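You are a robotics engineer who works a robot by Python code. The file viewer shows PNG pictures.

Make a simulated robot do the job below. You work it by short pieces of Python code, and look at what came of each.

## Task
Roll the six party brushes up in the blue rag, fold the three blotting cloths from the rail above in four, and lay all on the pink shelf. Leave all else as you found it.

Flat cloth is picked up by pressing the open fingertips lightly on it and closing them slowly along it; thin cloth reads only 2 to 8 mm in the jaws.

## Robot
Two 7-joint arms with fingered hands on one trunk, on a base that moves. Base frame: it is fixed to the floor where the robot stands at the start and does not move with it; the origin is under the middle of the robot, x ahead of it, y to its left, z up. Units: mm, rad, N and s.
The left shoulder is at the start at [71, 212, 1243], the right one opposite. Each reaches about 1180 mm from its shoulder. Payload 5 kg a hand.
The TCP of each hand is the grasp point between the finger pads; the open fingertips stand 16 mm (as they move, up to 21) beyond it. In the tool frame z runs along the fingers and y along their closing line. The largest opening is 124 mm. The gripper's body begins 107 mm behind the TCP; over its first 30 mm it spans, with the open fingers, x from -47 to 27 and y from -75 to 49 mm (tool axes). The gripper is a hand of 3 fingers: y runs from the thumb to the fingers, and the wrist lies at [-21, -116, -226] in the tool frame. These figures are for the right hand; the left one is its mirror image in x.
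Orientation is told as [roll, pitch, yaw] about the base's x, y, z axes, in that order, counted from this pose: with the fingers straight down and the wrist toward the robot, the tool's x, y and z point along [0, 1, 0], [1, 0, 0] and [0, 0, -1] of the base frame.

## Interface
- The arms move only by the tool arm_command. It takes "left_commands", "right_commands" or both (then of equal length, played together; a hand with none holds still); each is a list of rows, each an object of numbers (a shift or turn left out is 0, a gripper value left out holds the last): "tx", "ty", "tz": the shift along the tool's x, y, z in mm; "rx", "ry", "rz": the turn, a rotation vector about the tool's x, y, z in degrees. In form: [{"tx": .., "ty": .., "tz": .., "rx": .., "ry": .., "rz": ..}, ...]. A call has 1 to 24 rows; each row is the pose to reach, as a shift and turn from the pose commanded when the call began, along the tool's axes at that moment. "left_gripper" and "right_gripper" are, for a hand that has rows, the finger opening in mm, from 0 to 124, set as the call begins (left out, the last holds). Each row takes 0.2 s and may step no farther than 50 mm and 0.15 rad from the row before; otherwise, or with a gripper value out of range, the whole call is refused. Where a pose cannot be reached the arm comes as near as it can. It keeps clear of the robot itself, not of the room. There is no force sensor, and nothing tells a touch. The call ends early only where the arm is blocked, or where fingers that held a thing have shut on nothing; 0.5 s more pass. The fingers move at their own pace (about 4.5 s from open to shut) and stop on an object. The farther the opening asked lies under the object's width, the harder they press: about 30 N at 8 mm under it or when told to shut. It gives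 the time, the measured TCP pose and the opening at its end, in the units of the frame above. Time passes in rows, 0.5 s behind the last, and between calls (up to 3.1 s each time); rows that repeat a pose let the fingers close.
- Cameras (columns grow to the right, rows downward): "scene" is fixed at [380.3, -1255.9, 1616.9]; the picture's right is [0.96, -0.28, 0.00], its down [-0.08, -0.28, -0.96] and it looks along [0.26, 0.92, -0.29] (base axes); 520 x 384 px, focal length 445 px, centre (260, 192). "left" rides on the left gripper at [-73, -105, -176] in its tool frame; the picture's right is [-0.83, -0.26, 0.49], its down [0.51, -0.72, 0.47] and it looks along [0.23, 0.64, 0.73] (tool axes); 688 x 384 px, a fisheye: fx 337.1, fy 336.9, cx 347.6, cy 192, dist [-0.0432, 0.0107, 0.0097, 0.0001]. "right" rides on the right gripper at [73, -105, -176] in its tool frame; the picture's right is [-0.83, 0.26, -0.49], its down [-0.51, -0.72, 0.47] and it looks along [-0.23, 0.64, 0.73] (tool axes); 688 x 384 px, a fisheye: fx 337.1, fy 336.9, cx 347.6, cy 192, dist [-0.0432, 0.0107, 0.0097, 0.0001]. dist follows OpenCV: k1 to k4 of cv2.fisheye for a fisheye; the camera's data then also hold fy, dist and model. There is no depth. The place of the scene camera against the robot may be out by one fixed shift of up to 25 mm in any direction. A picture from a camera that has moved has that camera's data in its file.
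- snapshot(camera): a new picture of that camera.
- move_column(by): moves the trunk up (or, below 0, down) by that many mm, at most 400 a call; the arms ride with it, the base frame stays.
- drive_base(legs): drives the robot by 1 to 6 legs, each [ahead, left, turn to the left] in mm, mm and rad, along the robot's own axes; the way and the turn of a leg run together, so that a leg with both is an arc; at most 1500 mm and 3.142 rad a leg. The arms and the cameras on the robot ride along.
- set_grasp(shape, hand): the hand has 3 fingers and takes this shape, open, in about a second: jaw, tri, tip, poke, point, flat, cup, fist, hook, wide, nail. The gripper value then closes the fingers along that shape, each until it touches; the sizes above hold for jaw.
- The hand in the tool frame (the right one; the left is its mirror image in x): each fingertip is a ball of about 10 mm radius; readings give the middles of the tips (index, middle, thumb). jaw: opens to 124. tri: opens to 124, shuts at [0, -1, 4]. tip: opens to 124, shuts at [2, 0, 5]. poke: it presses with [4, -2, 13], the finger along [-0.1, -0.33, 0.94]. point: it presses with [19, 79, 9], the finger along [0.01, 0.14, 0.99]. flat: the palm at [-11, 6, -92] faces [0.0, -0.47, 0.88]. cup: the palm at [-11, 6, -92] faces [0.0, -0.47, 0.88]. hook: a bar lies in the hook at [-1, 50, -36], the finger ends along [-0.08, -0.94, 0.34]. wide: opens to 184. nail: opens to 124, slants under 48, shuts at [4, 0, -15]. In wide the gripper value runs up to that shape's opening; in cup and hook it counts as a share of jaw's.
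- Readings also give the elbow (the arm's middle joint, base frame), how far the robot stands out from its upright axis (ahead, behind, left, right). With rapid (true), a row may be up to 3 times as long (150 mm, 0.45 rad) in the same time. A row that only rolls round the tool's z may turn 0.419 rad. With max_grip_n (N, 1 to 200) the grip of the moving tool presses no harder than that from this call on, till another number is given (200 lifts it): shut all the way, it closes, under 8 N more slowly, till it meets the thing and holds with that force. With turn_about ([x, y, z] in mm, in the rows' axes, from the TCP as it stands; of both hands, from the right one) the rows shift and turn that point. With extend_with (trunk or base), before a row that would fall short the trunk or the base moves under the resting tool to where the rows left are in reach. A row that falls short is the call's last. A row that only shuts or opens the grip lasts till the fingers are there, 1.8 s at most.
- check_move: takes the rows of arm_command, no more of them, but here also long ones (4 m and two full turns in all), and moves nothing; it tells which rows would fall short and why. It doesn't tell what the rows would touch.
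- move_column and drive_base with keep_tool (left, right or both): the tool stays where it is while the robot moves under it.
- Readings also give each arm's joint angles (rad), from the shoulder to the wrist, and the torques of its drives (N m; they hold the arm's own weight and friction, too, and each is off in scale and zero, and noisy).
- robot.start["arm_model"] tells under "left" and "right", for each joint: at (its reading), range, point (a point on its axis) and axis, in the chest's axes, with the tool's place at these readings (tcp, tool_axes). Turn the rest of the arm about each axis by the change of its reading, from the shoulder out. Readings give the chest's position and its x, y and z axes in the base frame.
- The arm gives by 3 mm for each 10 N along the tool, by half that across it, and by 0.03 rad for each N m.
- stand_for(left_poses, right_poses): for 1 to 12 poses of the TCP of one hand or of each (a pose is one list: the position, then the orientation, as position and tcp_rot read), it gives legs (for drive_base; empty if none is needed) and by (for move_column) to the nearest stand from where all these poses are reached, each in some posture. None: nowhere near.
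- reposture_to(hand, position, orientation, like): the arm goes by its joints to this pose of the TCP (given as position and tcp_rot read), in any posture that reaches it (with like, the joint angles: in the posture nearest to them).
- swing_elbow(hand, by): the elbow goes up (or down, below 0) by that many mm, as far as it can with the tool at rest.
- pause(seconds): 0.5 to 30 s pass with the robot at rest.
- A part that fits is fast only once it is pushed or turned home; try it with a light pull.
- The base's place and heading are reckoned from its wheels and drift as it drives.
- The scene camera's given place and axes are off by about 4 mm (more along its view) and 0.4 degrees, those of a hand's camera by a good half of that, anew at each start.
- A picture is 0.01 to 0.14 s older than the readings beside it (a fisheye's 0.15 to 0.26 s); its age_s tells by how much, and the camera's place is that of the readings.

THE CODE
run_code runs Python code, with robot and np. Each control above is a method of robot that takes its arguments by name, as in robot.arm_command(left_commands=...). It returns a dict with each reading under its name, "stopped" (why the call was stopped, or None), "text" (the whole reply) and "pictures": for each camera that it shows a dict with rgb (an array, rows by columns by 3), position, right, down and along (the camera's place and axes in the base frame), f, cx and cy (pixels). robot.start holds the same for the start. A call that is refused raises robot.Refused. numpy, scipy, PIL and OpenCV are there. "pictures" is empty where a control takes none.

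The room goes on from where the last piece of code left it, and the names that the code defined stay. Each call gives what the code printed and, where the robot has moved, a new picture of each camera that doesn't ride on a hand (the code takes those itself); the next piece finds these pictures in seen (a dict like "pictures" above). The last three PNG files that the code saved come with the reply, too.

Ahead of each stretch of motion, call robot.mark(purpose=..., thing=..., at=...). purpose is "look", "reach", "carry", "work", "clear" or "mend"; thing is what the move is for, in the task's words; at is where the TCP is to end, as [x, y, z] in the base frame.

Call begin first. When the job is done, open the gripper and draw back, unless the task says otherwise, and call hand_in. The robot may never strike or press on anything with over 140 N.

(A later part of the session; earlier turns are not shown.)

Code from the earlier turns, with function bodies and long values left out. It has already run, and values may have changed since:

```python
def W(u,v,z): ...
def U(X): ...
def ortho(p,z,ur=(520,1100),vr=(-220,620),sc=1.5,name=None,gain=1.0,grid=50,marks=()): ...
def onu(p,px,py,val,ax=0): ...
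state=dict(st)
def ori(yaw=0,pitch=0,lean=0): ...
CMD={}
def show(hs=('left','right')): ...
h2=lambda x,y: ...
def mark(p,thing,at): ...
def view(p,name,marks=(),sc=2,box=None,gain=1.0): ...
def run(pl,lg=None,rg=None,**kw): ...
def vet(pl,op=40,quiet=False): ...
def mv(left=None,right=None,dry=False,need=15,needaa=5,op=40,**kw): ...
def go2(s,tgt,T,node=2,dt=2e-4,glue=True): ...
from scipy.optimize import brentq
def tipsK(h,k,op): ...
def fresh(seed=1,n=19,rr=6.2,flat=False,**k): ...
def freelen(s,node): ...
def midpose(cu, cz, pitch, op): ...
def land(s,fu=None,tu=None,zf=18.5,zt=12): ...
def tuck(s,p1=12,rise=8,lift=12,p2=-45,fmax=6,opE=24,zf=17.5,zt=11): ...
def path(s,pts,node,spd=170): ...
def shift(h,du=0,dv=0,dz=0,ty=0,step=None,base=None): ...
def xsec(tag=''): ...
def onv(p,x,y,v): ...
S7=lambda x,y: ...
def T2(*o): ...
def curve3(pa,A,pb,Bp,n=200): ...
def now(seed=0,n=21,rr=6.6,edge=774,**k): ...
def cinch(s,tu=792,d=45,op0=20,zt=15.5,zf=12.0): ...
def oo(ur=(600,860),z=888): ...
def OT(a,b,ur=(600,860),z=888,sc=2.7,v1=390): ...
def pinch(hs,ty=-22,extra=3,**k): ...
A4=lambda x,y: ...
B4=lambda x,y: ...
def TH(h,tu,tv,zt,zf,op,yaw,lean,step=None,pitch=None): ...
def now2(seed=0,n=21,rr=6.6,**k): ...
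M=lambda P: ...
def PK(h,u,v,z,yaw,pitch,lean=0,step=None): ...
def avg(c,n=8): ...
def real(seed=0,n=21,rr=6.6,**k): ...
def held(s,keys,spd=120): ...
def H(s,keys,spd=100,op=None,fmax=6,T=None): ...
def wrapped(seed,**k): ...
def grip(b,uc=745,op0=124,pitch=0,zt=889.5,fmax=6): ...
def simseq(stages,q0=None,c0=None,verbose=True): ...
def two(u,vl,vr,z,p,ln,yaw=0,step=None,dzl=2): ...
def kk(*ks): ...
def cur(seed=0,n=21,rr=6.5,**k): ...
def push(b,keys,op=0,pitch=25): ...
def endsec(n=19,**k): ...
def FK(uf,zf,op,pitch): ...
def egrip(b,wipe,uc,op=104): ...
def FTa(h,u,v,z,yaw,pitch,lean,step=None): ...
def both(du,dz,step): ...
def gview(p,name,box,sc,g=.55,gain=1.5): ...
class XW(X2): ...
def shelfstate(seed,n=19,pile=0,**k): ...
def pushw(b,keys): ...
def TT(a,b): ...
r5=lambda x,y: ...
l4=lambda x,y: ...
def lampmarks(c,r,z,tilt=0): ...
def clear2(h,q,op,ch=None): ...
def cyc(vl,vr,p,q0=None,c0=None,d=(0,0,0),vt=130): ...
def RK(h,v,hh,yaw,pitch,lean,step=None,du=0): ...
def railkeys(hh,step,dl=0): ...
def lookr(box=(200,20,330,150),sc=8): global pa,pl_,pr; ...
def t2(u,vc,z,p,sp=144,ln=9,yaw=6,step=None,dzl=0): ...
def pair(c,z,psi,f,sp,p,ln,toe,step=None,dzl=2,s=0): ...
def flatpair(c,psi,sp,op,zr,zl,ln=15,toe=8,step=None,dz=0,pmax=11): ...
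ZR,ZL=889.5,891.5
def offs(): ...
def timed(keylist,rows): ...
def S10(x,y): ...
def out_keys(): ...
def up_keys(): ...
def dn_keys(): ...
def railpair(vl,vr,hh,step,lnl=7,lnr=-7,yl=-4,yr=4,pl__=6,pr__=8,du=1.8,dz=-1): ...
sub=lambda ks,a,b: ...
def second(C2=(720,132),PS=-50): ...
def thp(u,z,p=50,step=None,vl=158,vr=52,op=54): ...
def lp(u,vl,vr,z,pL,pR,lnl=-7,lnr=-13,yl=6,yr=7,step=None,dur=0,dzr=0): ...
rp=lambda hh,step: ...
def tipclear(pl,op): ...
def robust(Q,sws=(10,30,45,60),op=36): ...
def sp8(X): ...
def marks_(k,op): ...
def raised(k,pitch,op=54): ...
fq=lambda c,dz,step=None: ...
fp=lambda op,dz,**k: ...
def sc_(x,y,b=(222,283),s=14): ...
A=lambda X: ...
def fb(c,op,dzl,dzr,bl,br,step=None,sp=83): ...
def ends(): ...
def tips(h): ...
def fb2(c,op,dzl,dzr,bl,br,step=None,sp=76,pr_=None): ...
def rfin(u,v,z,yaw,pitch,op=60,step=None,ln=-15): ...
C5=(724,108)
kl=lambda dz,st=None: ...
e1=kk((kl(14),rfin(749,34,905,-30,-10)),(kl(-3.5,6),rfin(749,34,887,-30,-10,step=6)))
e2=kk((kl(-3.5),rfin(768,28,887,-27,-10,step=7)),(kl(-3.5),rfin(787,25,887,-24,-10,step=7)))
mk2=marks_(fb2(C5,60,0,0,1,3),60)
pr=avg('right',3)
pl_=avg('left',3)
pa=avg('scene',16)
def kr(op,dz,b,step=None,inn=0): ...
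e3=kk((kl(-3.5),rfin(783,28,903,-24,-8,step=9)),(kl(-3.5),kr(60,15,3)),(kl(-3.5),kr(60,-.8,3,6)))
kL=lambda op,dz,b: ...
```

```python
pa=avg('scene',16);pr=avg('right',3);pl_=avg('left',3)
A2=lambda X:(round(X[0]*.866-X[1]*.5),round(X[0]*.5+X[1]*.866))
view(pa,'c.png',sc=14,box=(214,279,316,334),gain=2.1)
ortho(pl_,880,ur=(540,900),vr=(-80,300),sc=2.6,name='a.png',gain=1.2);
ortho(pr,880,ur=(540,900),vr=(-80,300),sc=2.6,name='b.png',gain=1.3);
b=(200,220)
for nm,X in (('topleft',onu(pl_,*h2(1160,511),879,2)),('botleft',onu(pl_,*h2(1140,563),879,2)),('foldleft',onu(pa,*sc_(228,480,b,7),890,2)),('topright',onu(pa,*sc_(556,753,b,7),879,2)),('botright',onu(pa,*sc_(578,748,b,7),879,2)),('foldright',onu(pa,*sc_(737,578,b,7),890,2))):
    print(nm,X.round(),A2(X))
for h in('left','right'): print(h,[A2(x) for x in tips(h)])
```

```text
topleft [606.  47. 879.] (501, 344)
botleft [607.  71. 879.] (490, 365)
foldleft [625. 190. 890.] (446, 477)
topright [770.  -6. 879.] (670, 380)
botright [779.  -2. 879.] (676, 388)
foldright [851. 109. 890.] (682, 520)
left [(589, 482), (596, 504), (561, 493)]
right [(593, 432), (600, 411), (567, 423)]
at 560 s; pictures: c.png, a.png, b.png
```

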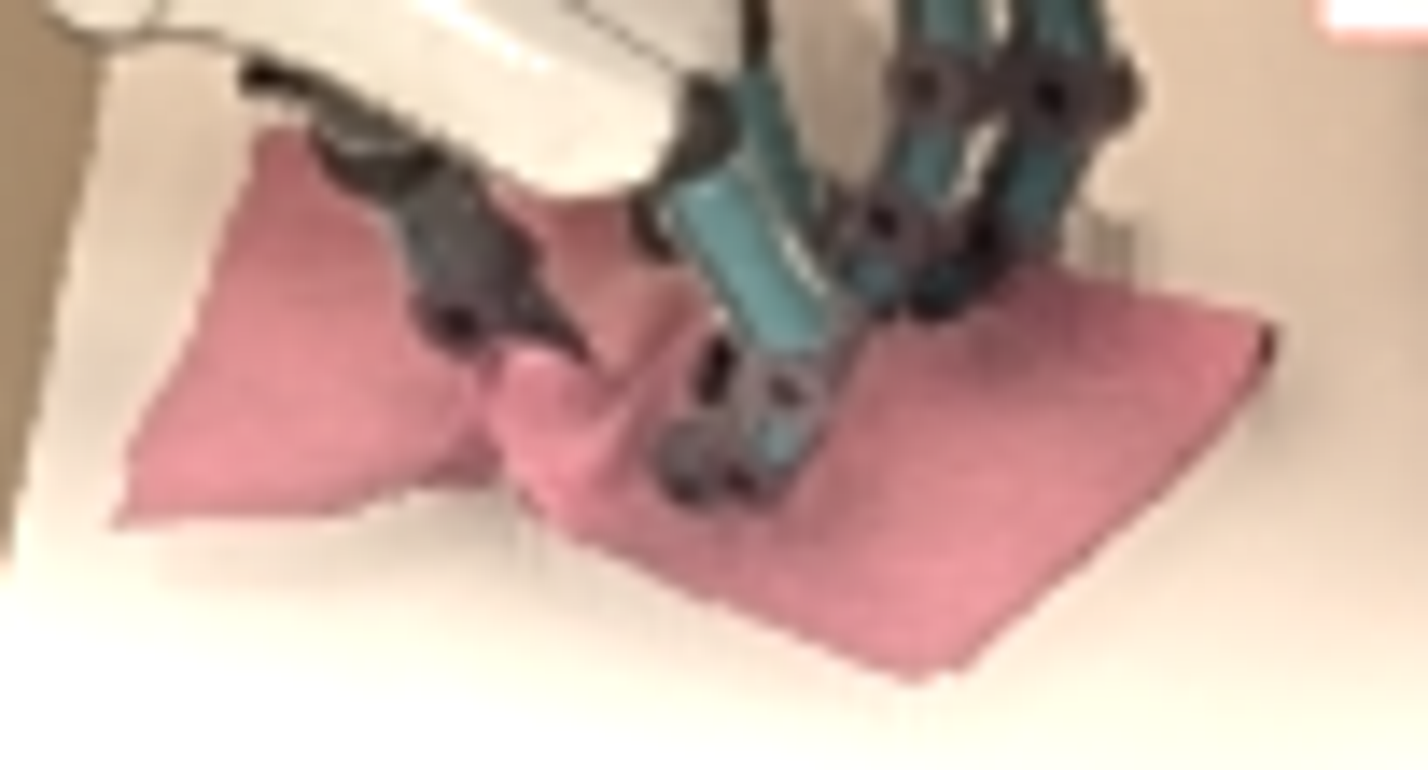

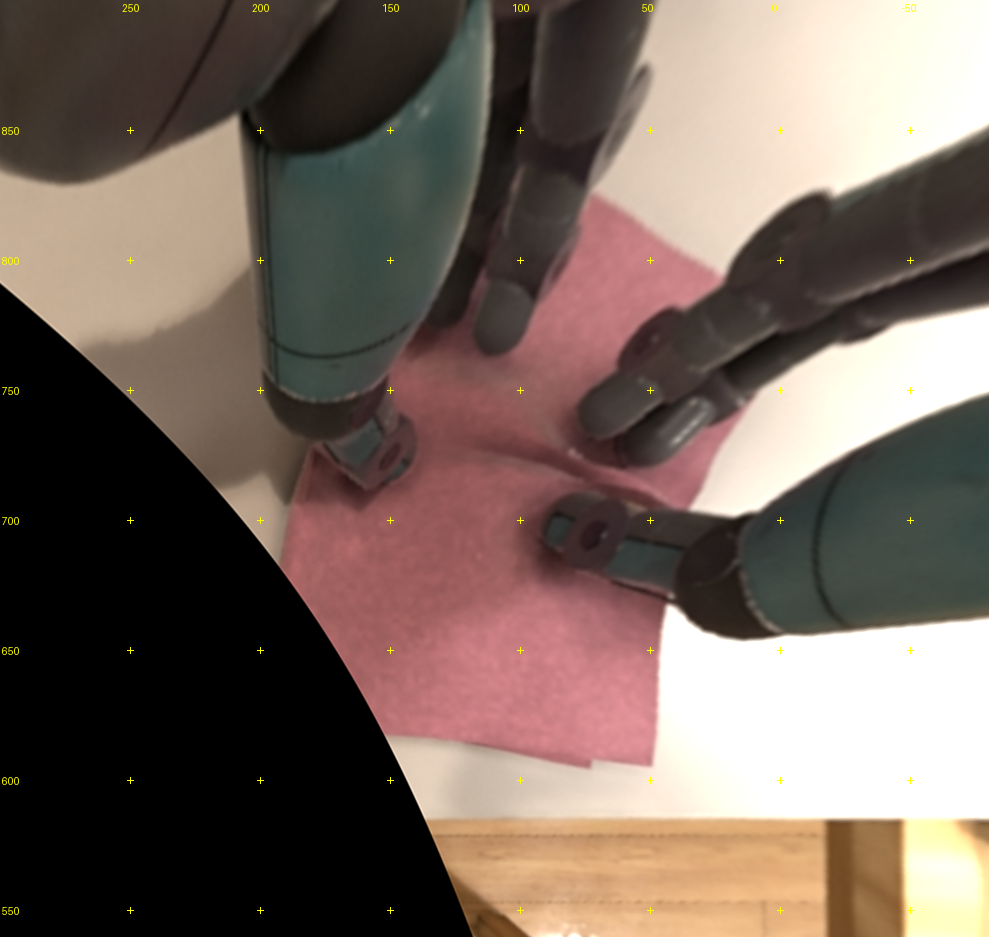

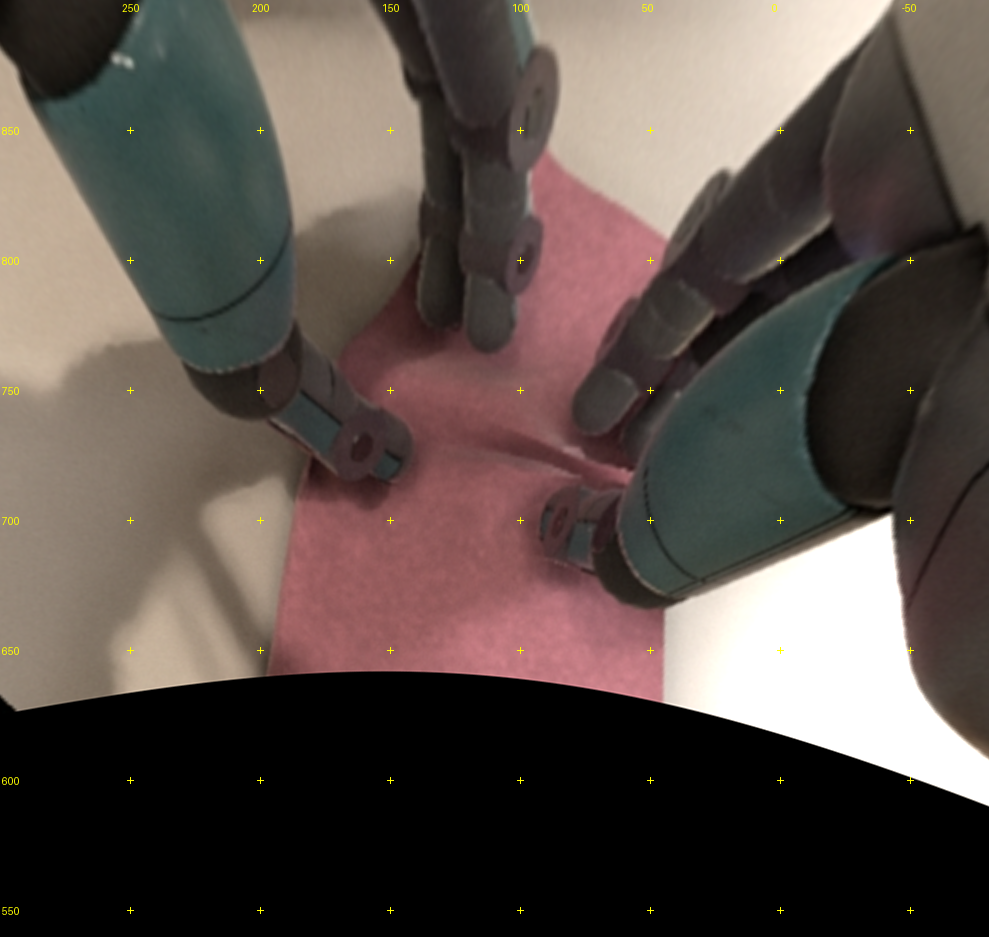

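```python
def one(h,c,yaw,ln,op,dz,b,step=None):
    """pinch centre c; thumb tip at contact height+dz; lower fingertip b below the thumb"""
    m=1 if h=='right' else -1
    t=np.array([0,-op/2-10.3,3.2]);f=np.array([-16*m,op/2+9.7,4.7]);L=-m*ln
    p=min(15,brentq(lambda p:(ori(0,p,L)@(t-f))[2]-b,-20,40));R=ori(yaw,p,L);z=(ZR if m>0 else ZL)+dz-(R@t)[2]
    P=W(c[0],c[1],z);d=R@np.array([0,0,4.]);d[2]=0
    return (P-d,R,step)
cr=U(CMD['right'][0]+CMD['right'][1]@np.array([0,0,4.]))[:2];print(cr)
cl=np.array([739.5,138.])
L_=lambda op,dz,b,st=None:one('left',cl,-26,20.5,op,dz,b,st);R_=lambda op,dz,b,y=-15,st=None:one('right',cr,y,19,op,dz,b,st)
up=(CMD['left'][0]+np.array([0,0,15.]),CMD['left'][1],6)
g1=kk((up,R_(36,-1,2,-22)),(L_(62,14,.5,4),R_(36,-1,2)),(L_(62,-3.5,.5,6),R_(36,-1,2)))
g2=kk((L_(25,-6,-2),R_(10,-1,.5)),(L_(10,-4,-1),R_(10,0,.5)))
simseq([(g1,50,(0,0,0)),(g2,10,(0,0,0))])
mk=marks_((L_(62,-3.5,.5),R_(36,-1,2)),62)[:3]+marks_((L_(62,-3.5,.5),R_(36,-1,2)),36)[3:];print(np.round(mk),[A2(x) for x in mk])
ortho(pr,880,ur=(540,900),vr=(-80,300),sc=2.6,name='b.png',gain=1.3,marks=mk);
```

```text
[712.55590396  78.34499955]
   left 9 (87, 'palm', 'shelf', 3) marg (0.64, 2) sw 31 err 0 [ 1.35  0.26 -0.48  1.18  1.05 -1.27 -0.16]
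   right 9 (88, 'palm', 'table', 0) marg (0.73, 6) sw 96 err 0 [ 1.94  0.53 -1.76  1.64  0.65 -1.14  1.94]
   arms (14, 'cam', 'cam')
   left 3 (85, 'body', 'table', 2) marg (0.66, 2) sw 28 err 0 [ 1.26  0.27 -0.42  1.27  1.1  -1.14 -0.26]
   right 3 (89, 'palm', 'table', 0) marg (0.78, 3) sw 97 err 0 [ 1.93  0.53 -1.79  1.69  0.5  -1.18  2.01]
   arms (18, 'cam', 'cam')
[[772. 113. 896.]
 [783. 133. 887.]
 [703. 156. 888.]
 [741.  80. 895.]
 [736.  57. 886.]
 [685.  85. 888.]] [(612, 483), (611, 507), (530, 487), (602, 440), (609, 417), (551, 417)]
at 560 s; pictures: b.png
```

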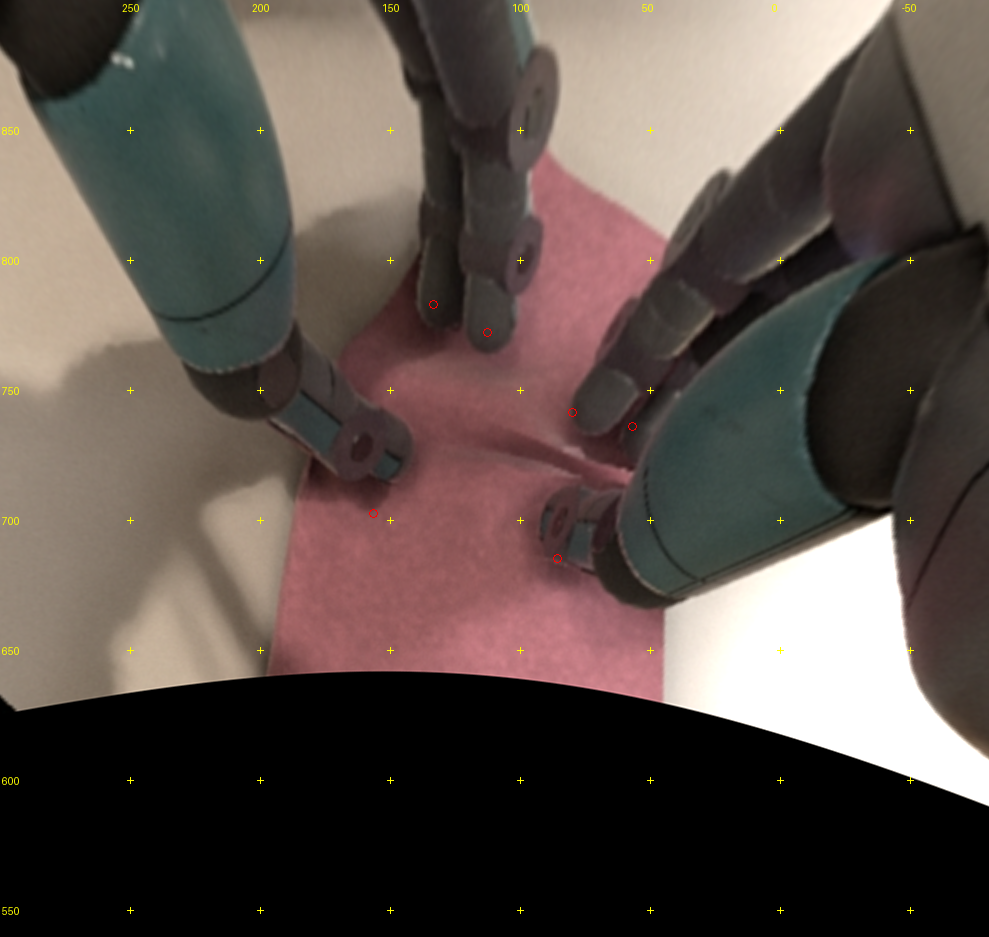

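```python
cl=np.array([737.3,134.])
R_=lambda op,dz,b,y=-15,st=None:one('right',cr,y,20.5,op,dz,b,st)
g1=kk((up,R_(36,-1,2,-22)),(L_(62,14,.5,4),R_(36,-1,2)),(L_(62,-3.5,.5,6),R_(36,-1,2)))
mark('mend','pink blotting cloth',(737,134,896))
r=mv(**g1,op=50,lg=62,smooth=1,max_grip_n=15)
print(offs(),tips('left'),tips('right'),state['right_fingertips'],state['left_fingertips']);show();lookr((200,220,380,350),7)
```

```text
vet 9 rows {'left': ((87, 'palm', 'shelf', 3), 'marg', (0.64, 2), 'sw', 31, 'err', 0), 'right': ((88, 'palm', 'table', 0), 'marg', (0.73, 6), 'sw', 96, 'err', 0)} arms (15, 'cam', 'cam', 0)
 off left [-0.   0.8  3.8]
 off right [-0.2  0.1  2.5]
[array([-0. ,  0.8,  3.8]), array([-0.2,  0.1,  2.5])] [[769.2 109.2 900.3]
 [780.6 129.7 891.8]
 [698.9 152.9 892.7]] [[733.7  81.5 895.9]
 [727.1  58.8 890.4]
 [691.4  84.8 892.8]] [[8.4, 20.0, 5.7], [-15.7, 19.0, 2.5], [1.3, -21.8, 2.4]] [[-9.4, 40.2, 4.6], [15.5, 40.8, 4.4], [-1.1, -42.5, 2.6]]
left tcp [737.6 136.2 898.1] ypl [-25.9   4.5  20.4] w 62.1 q [ 1.35  0.26 -0.48  1.19  1.04 -1.28 -0.15] sw 31 elb [241. 340. 970.] (58, 'thumb', 'table')
right tcp [711.7  77.2 896.5] ypl [-15.2   5.4 -20.4] w 25.2 q [ 1.94  0.54 -1.76  1.66  0.63 -1.12  1.97] sw 96 elb [ 409. -387. 1194.] (57, 'thumb', 'table')
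t 562.8 stopped None base [-155.1, 0.6, -0.132] chest [-106.7, -6.9, 1252.1] [-437.0, 126.0]
at 563 s; pictures: scene, a.png, b.png, c.png
```

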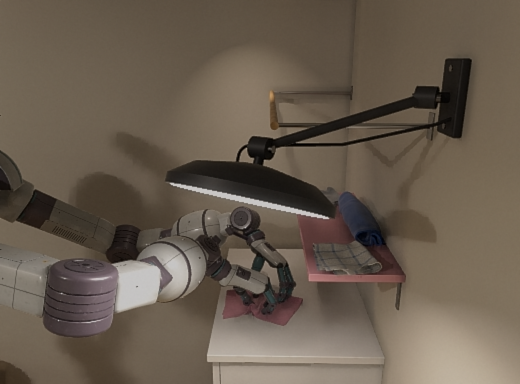

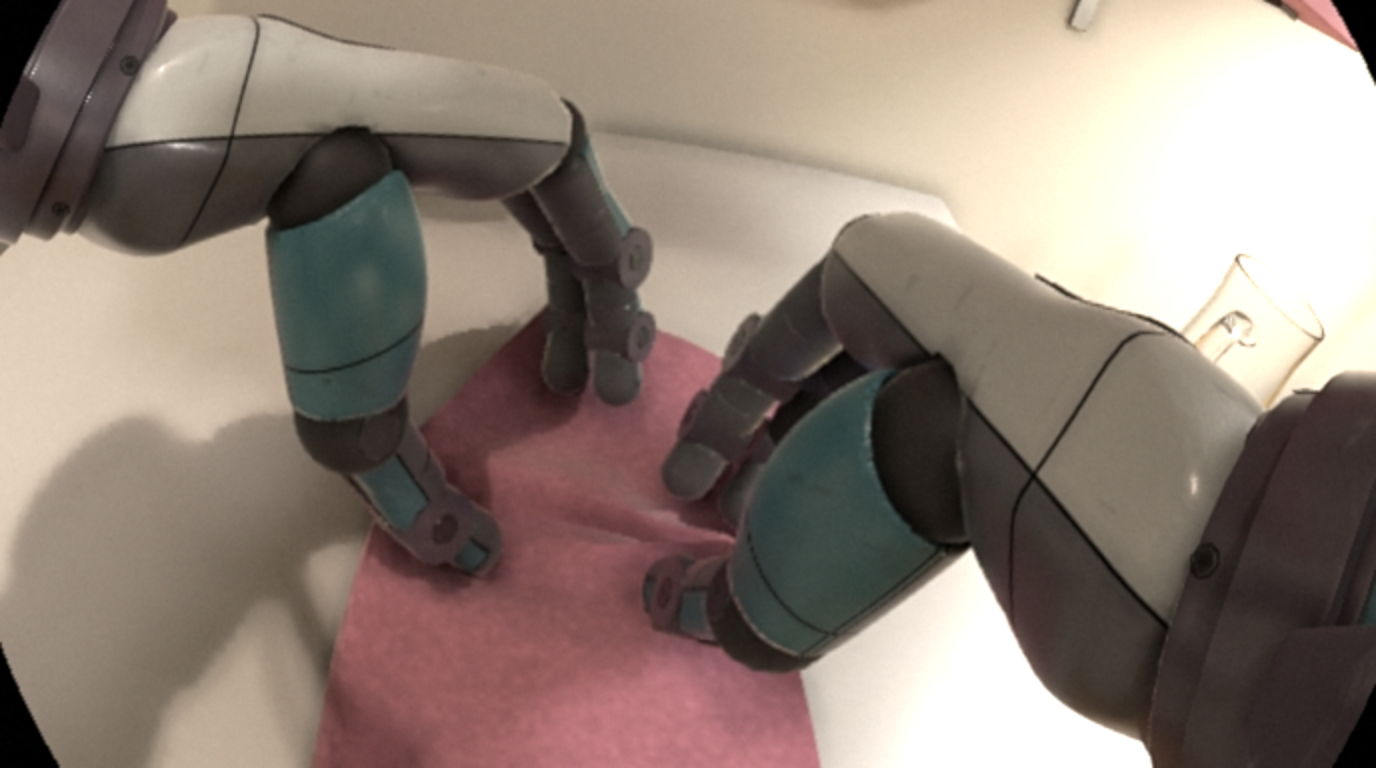

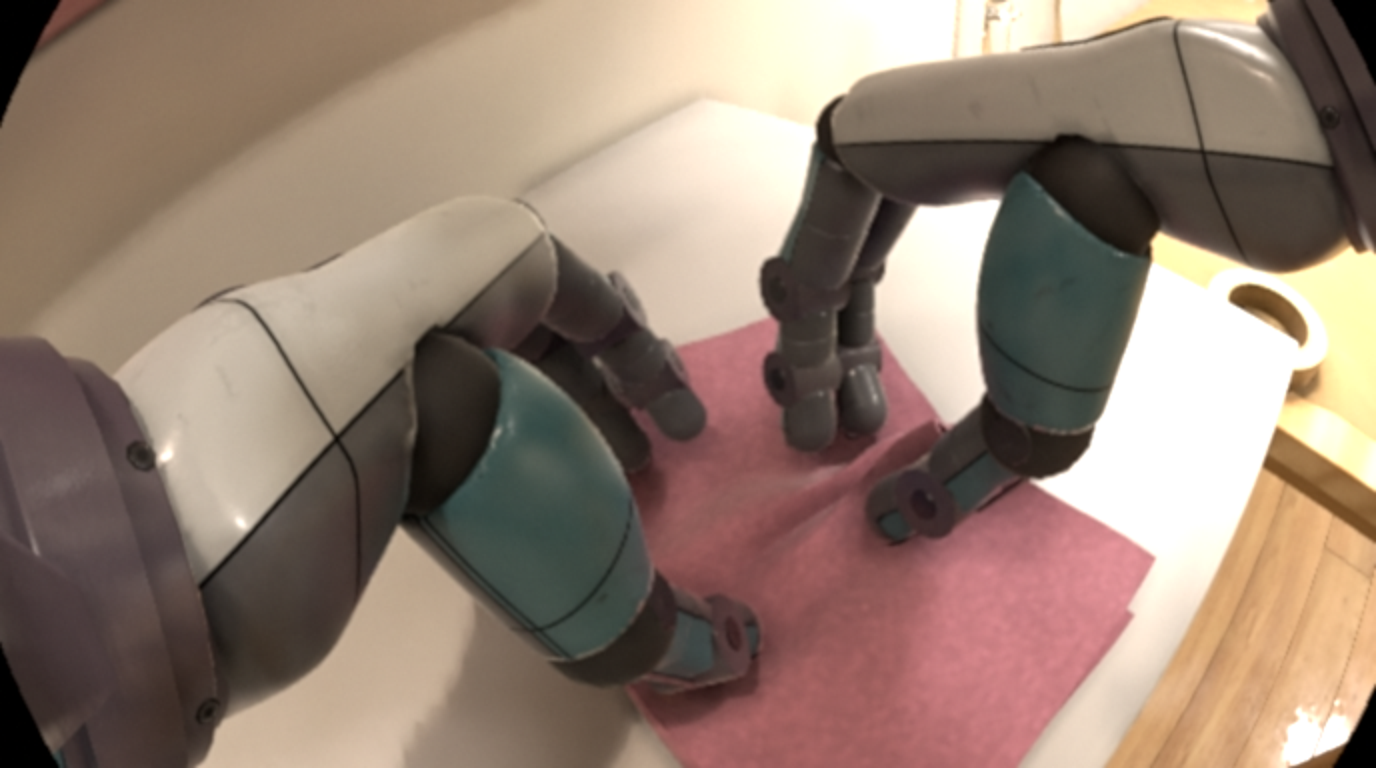

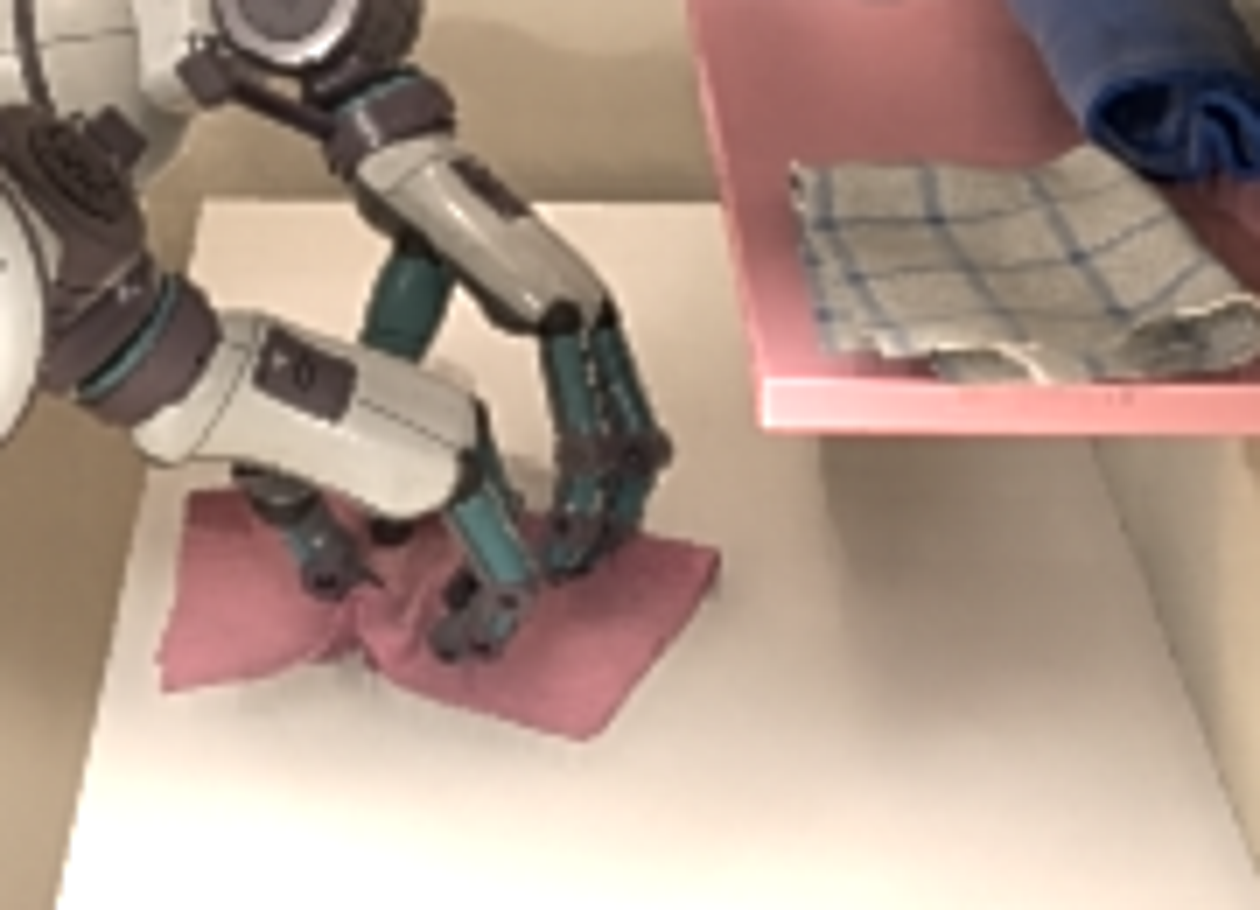

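```python
pa=avg('scene',12)
P={nm:X for nm,X in (('topleft',onu(pl_,*h2(1154,560),879,2)),('botleft',onu(pl_,*h2(1133,616),879,2)),('foldleft',onu(pa,*sc_(190,493,b,7),890,2)),('topright',onu(pa,*sc_(585,741,b,7),879,2)),('foldright',onu(pa,*sc_(720,552,b,7),892,2)))}
for nm,X in P.items(): print(nm,X.round())
def dline(X,p,q):
    d=(q-p)[:2];d/=np.linalg.norm(d);return round(abs(np.cross(np.r_[d,0],np.r_[X[:2]-p[:2],0])[2]))
for h in('left','right'):
    t=tips(h);print(h,'thumb to near end',dline(t[2],P['foldleft'],P['topleft']),'finger to far end',dline(t[1],P['foldright'],P['topright']))
ortho(pr,880,ur=(540,900),vr=(-80,300),sc=2.6,name='b.png',gain=1.3,marks=list(P.values()));ortho(pl_,880,ur=(540,900),vr=(-80,300),sc=2.6,name='a.png',gain=1.2,marks=list(P.values()));view(pa,'c.png',sc=14,box=(214,279,316,334),gain=2.1)
```

```text
topleft [609.  38. 879.]
botleft [605.  61. 879.]
foldleft [609. 178. 890.]
topright [782.   3. 879.]
foldright [845. 127. 892.]
left thumb to near end 90 finger to far end 59
right thumb to near end 83 finger to far end 74
at 563 s; pictures: b.png, a.png, c.png
```

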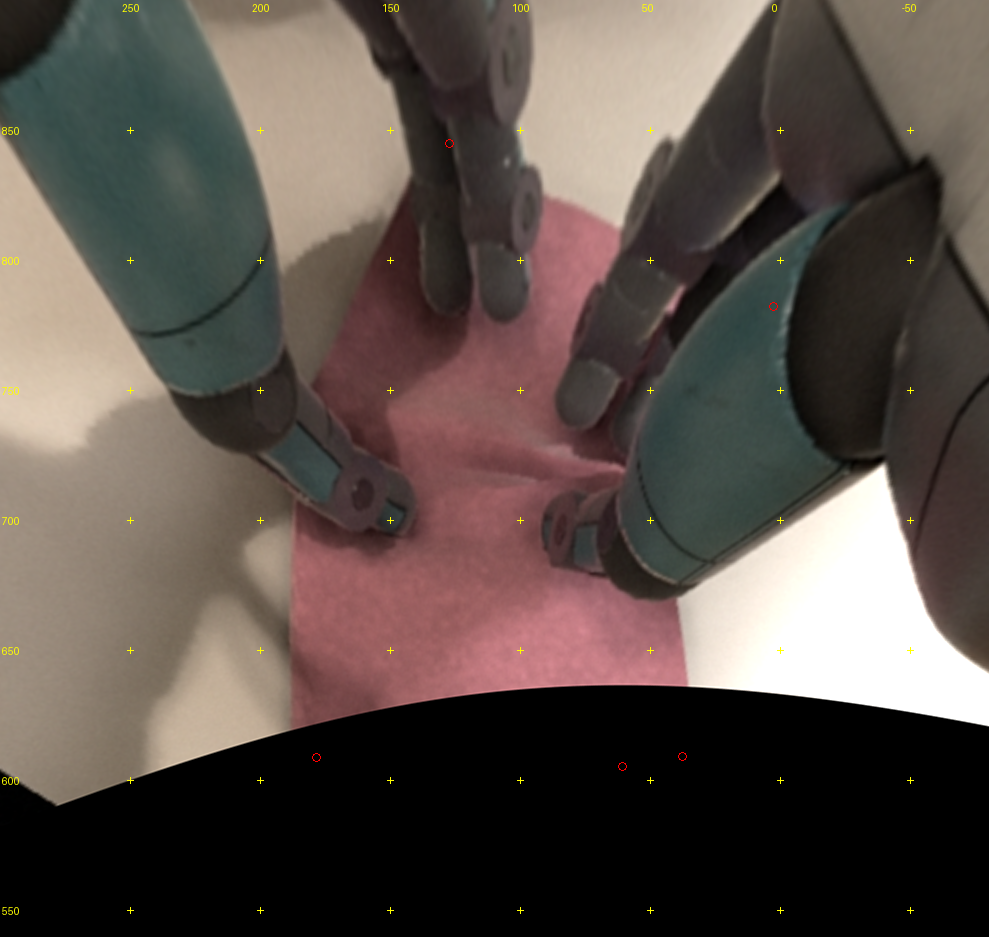

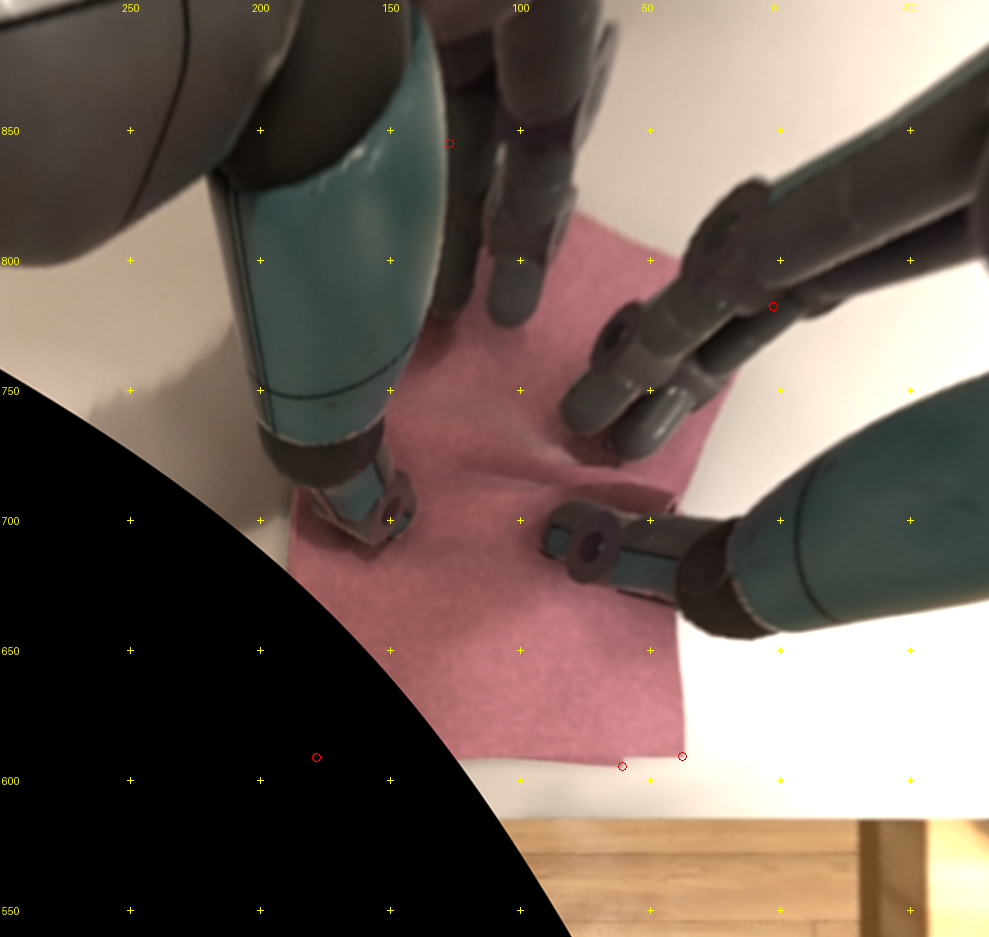

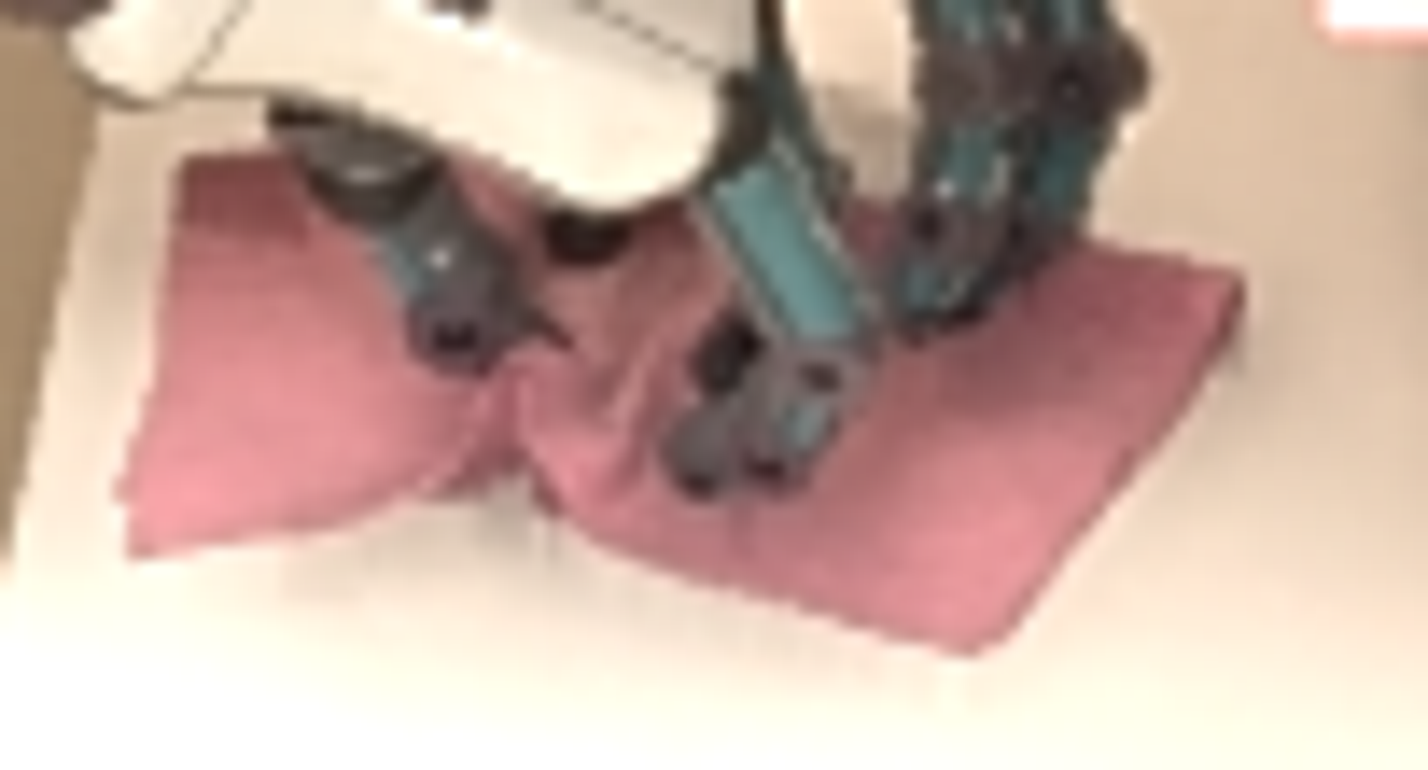

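```python
cl0=cl.copy();cl=cl0+np.array([-10,2.5])
L_=lambda op,dz,b,st=None,c=None:one('left',cl if c is None else c,-24,20.5,op,dz,b,st)
hold=(CMD['right'][0],CMD['right'][1],None)
g1=kk((L_(62,10,.5,7,cl0),hold),(L_(62,10,1,7),hold),(L_(62,-3.2,1.3,7),hold))
r=mv(**g1,op=50,smooth=.8)
print(offs(),tips('left'),tips('right'))
pa=avg('scene',12);pl_=avg('left',3);pr=avg('right',3)
ortho(pr,880,ur=(540,900),vr=(-80,300),sc=2.6,name='b.png',gain=1.3,marks=list(P.values()));ortho(pl_,880,ur=(540,900),vr=(-80,300),sc=2.6,name='a.png',gain=1.2,marks=list(P.values()));view(pa,'c.png',sc=14,box=(214,279,316,334),gain=2.1)
```

```text
vet 7 rows {'left': ((88, 'palm', 'table', 6), 'marg', (0.66, 2), 'sw', 31, 'err', 0), 'right': ((88, 'palm', 'table', 0), 'marg', (0.8, 3), 'sw', 96, 'err', 0)} arms (12, 'cam', 'cam', 5)
 off left [0.1 0.  3.6]
 off right [0.  0.1 2.4]
[array([0.1, 0. , 3.6]), array([0. , 0.1, 2.4])] [[760.2 112.1 899.6]
 [770.8 132.9 891.1]
 [689.7 154.  892. ]] [[733.9  81.5 895.8]
 [727.3  58.7 890.3]
 [691.6  84.7 892.7]]
at 564 s; pictures: scene, b.png, a.png, c.png
```

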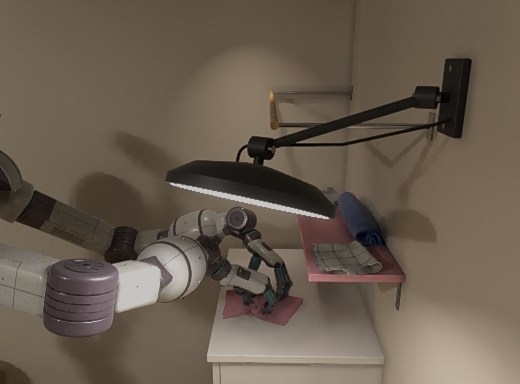

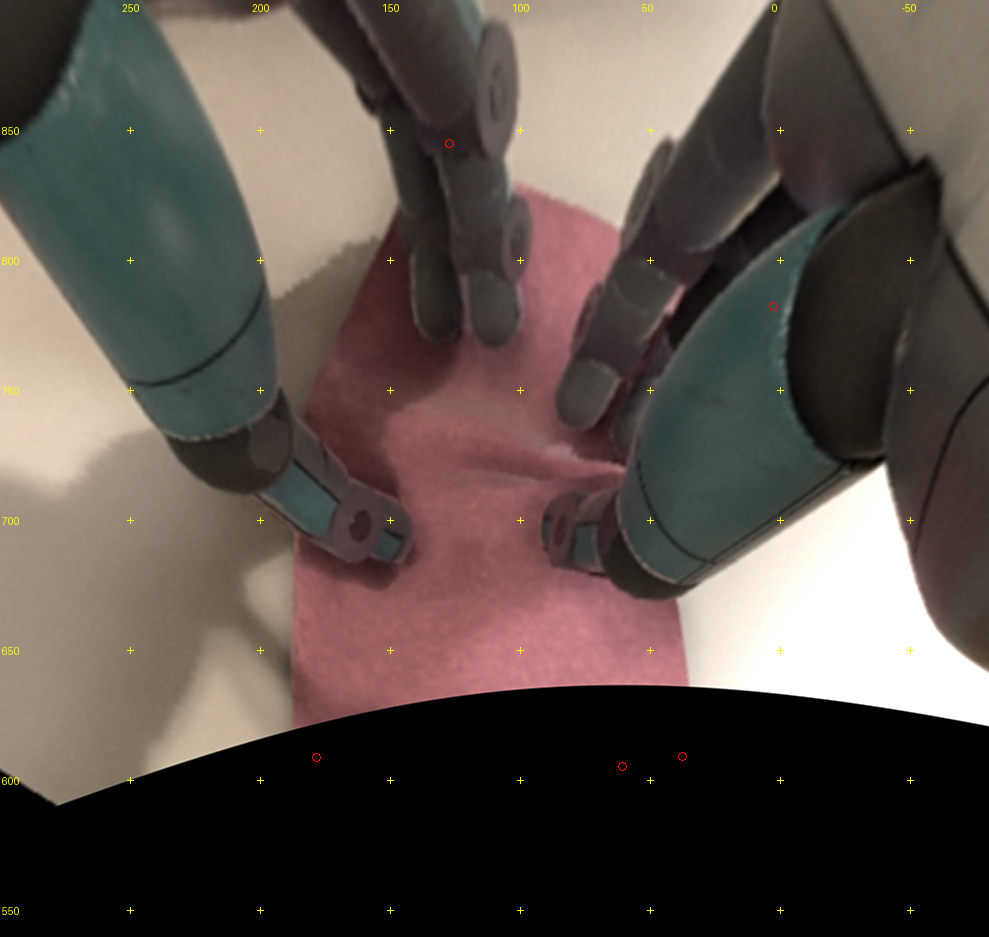

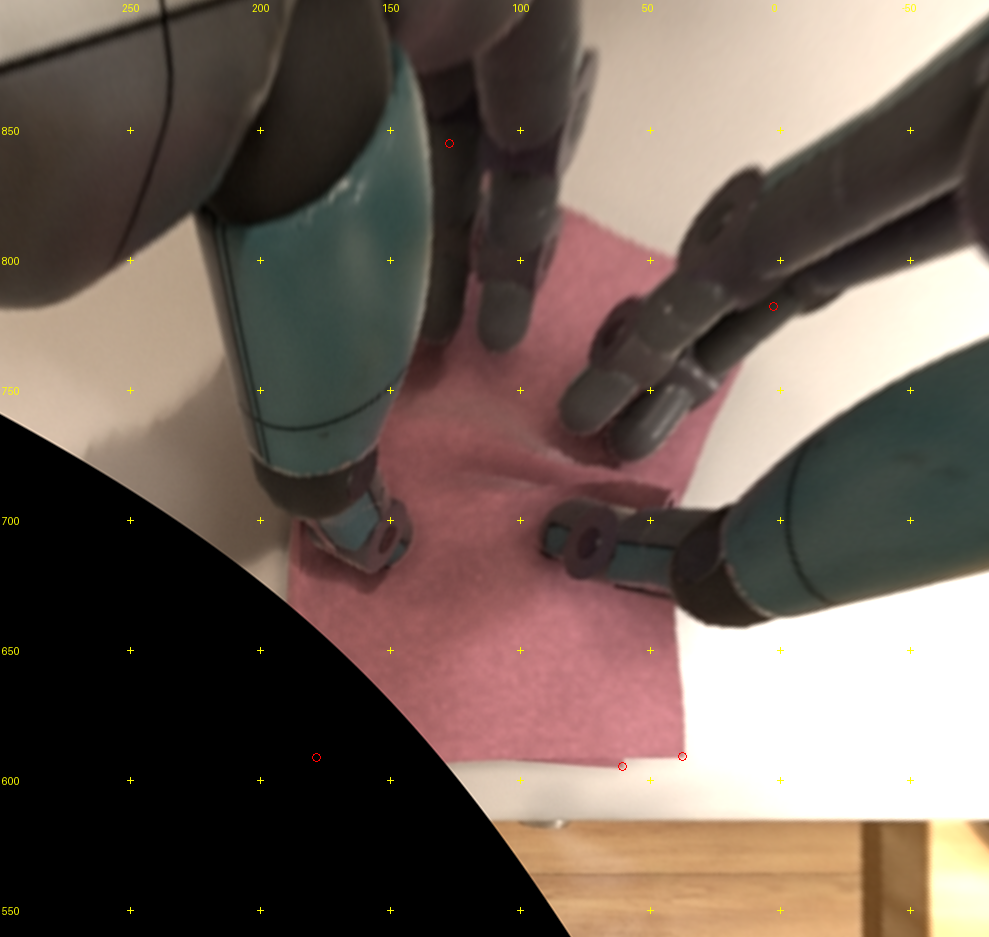

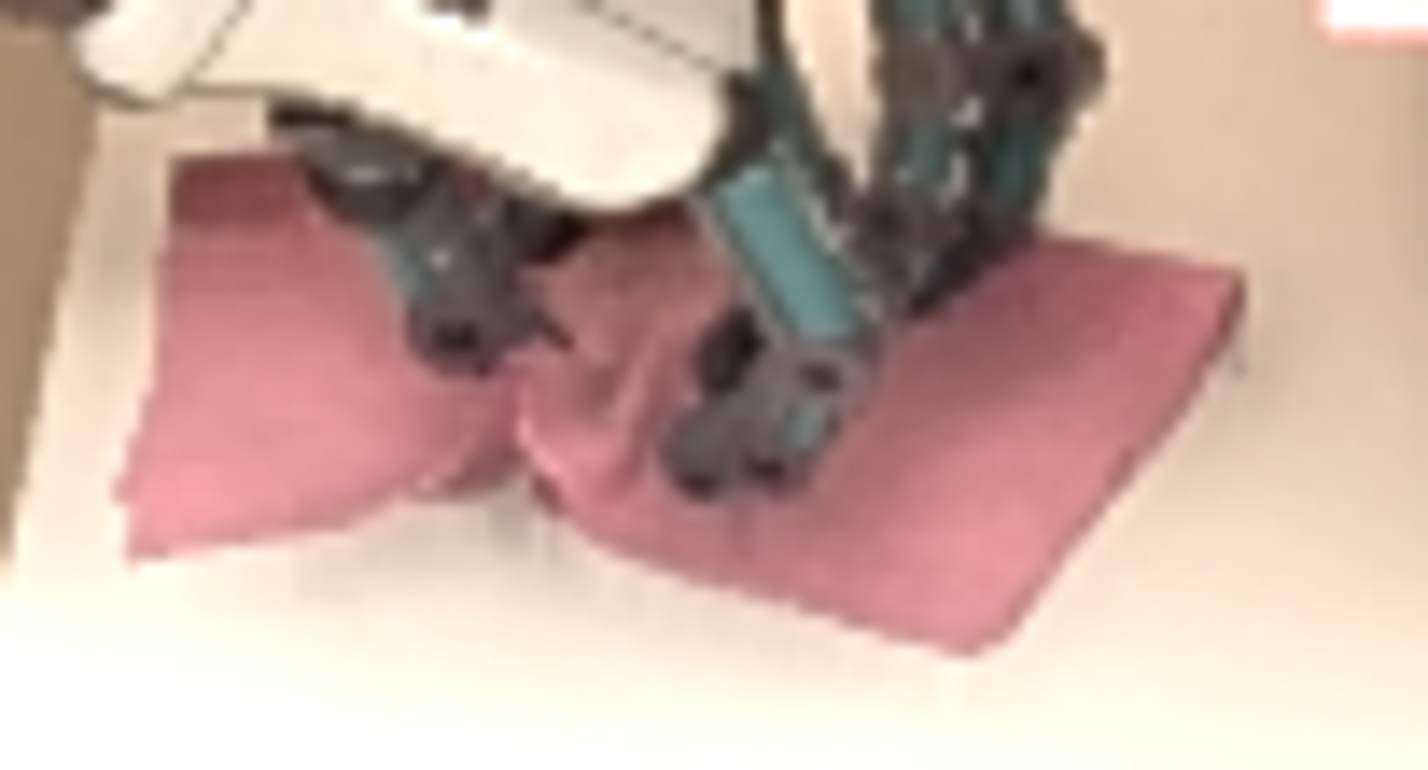

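```python
pl=timed([(L_(52,-3.6,.8),R_(20,-2,1)),(L_(41,-4.8,-.5),R_(12,-2,.5)),(L_(25,-6,-2),R_(10,-1.5,.5)),(L_(10,-5,-1.5),R_(10,-1,.5)),(L_(8,-3,-.5),R_(8,0,.5))],[2,2,3,3,2])
vet(pl,20)
mark('work','pink blotting cloth',(720,107,897))
r=run(pl,lg=0,rg=0,max_grip_n=15)
print(offs(),tips('left'),tips('right'),state['right_fingertips'],state['left_fingertips']);show();lookr((200,220,380,350),7)
```

```text
vet 12 rows {'left': ((84, 'body', 'table', 9), 'marg', (0.67, 2), 'sw', 29, 'err', 0), 'right': ((87, 'body', 'table', 5), 'marg', (0.77, 3), 'sw', 97, 'err', 0)} arms (13, 'cam', 'cam', 0)
 off left [ 0.4 -0.3  4.8]
[array([ 0.4, -0.3,  4.8]), array([ 0. , -0.1,  1.1])] [[726.7 127.5 898.8]
 [742.9 145.6 891.2]
 [713.1 141.3 893.2]] [[723.7  83.9 898.6]
 [719.5  61.1 891.2]
 [703.1  81.1 892.9]] [[9.0, 10.3, 3.9], [-15.4, 10.4, 3.0], [1.0, -9.7, 2.2]] [[-8.5, 3.2, 5.3], [16.4, 8.4, 5.9], [-1.6, -15.6, 3.5]]
left tcp [727.4 137.9 899.9] ypl [-24.2  15.   20.4] w 0.0 q [ 1.23  0.29 -0.41  1.34  1.06 -1.14 -0.19] sw 29 elb [200. 351. 930.] (54, 'thumb', 'table')
right tcp [711.4  77.1 896.8] ypl [-15.2  12.9 -20.8] w 7.0 q [ 1.92  0.54 -1.78  1.7   0.45 -1.18  2.05] sw 97 elb [ 408. -387. 1184.] (53, 'thumb', 'table')
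t 567.2 stopped None base [-155.1, 0.5, -0.132] chest [-106.6, -7.1, 1252.0] [-437.0, 126.0]
at 567 s; pictures: scene, a.png, b.png, c.png
```

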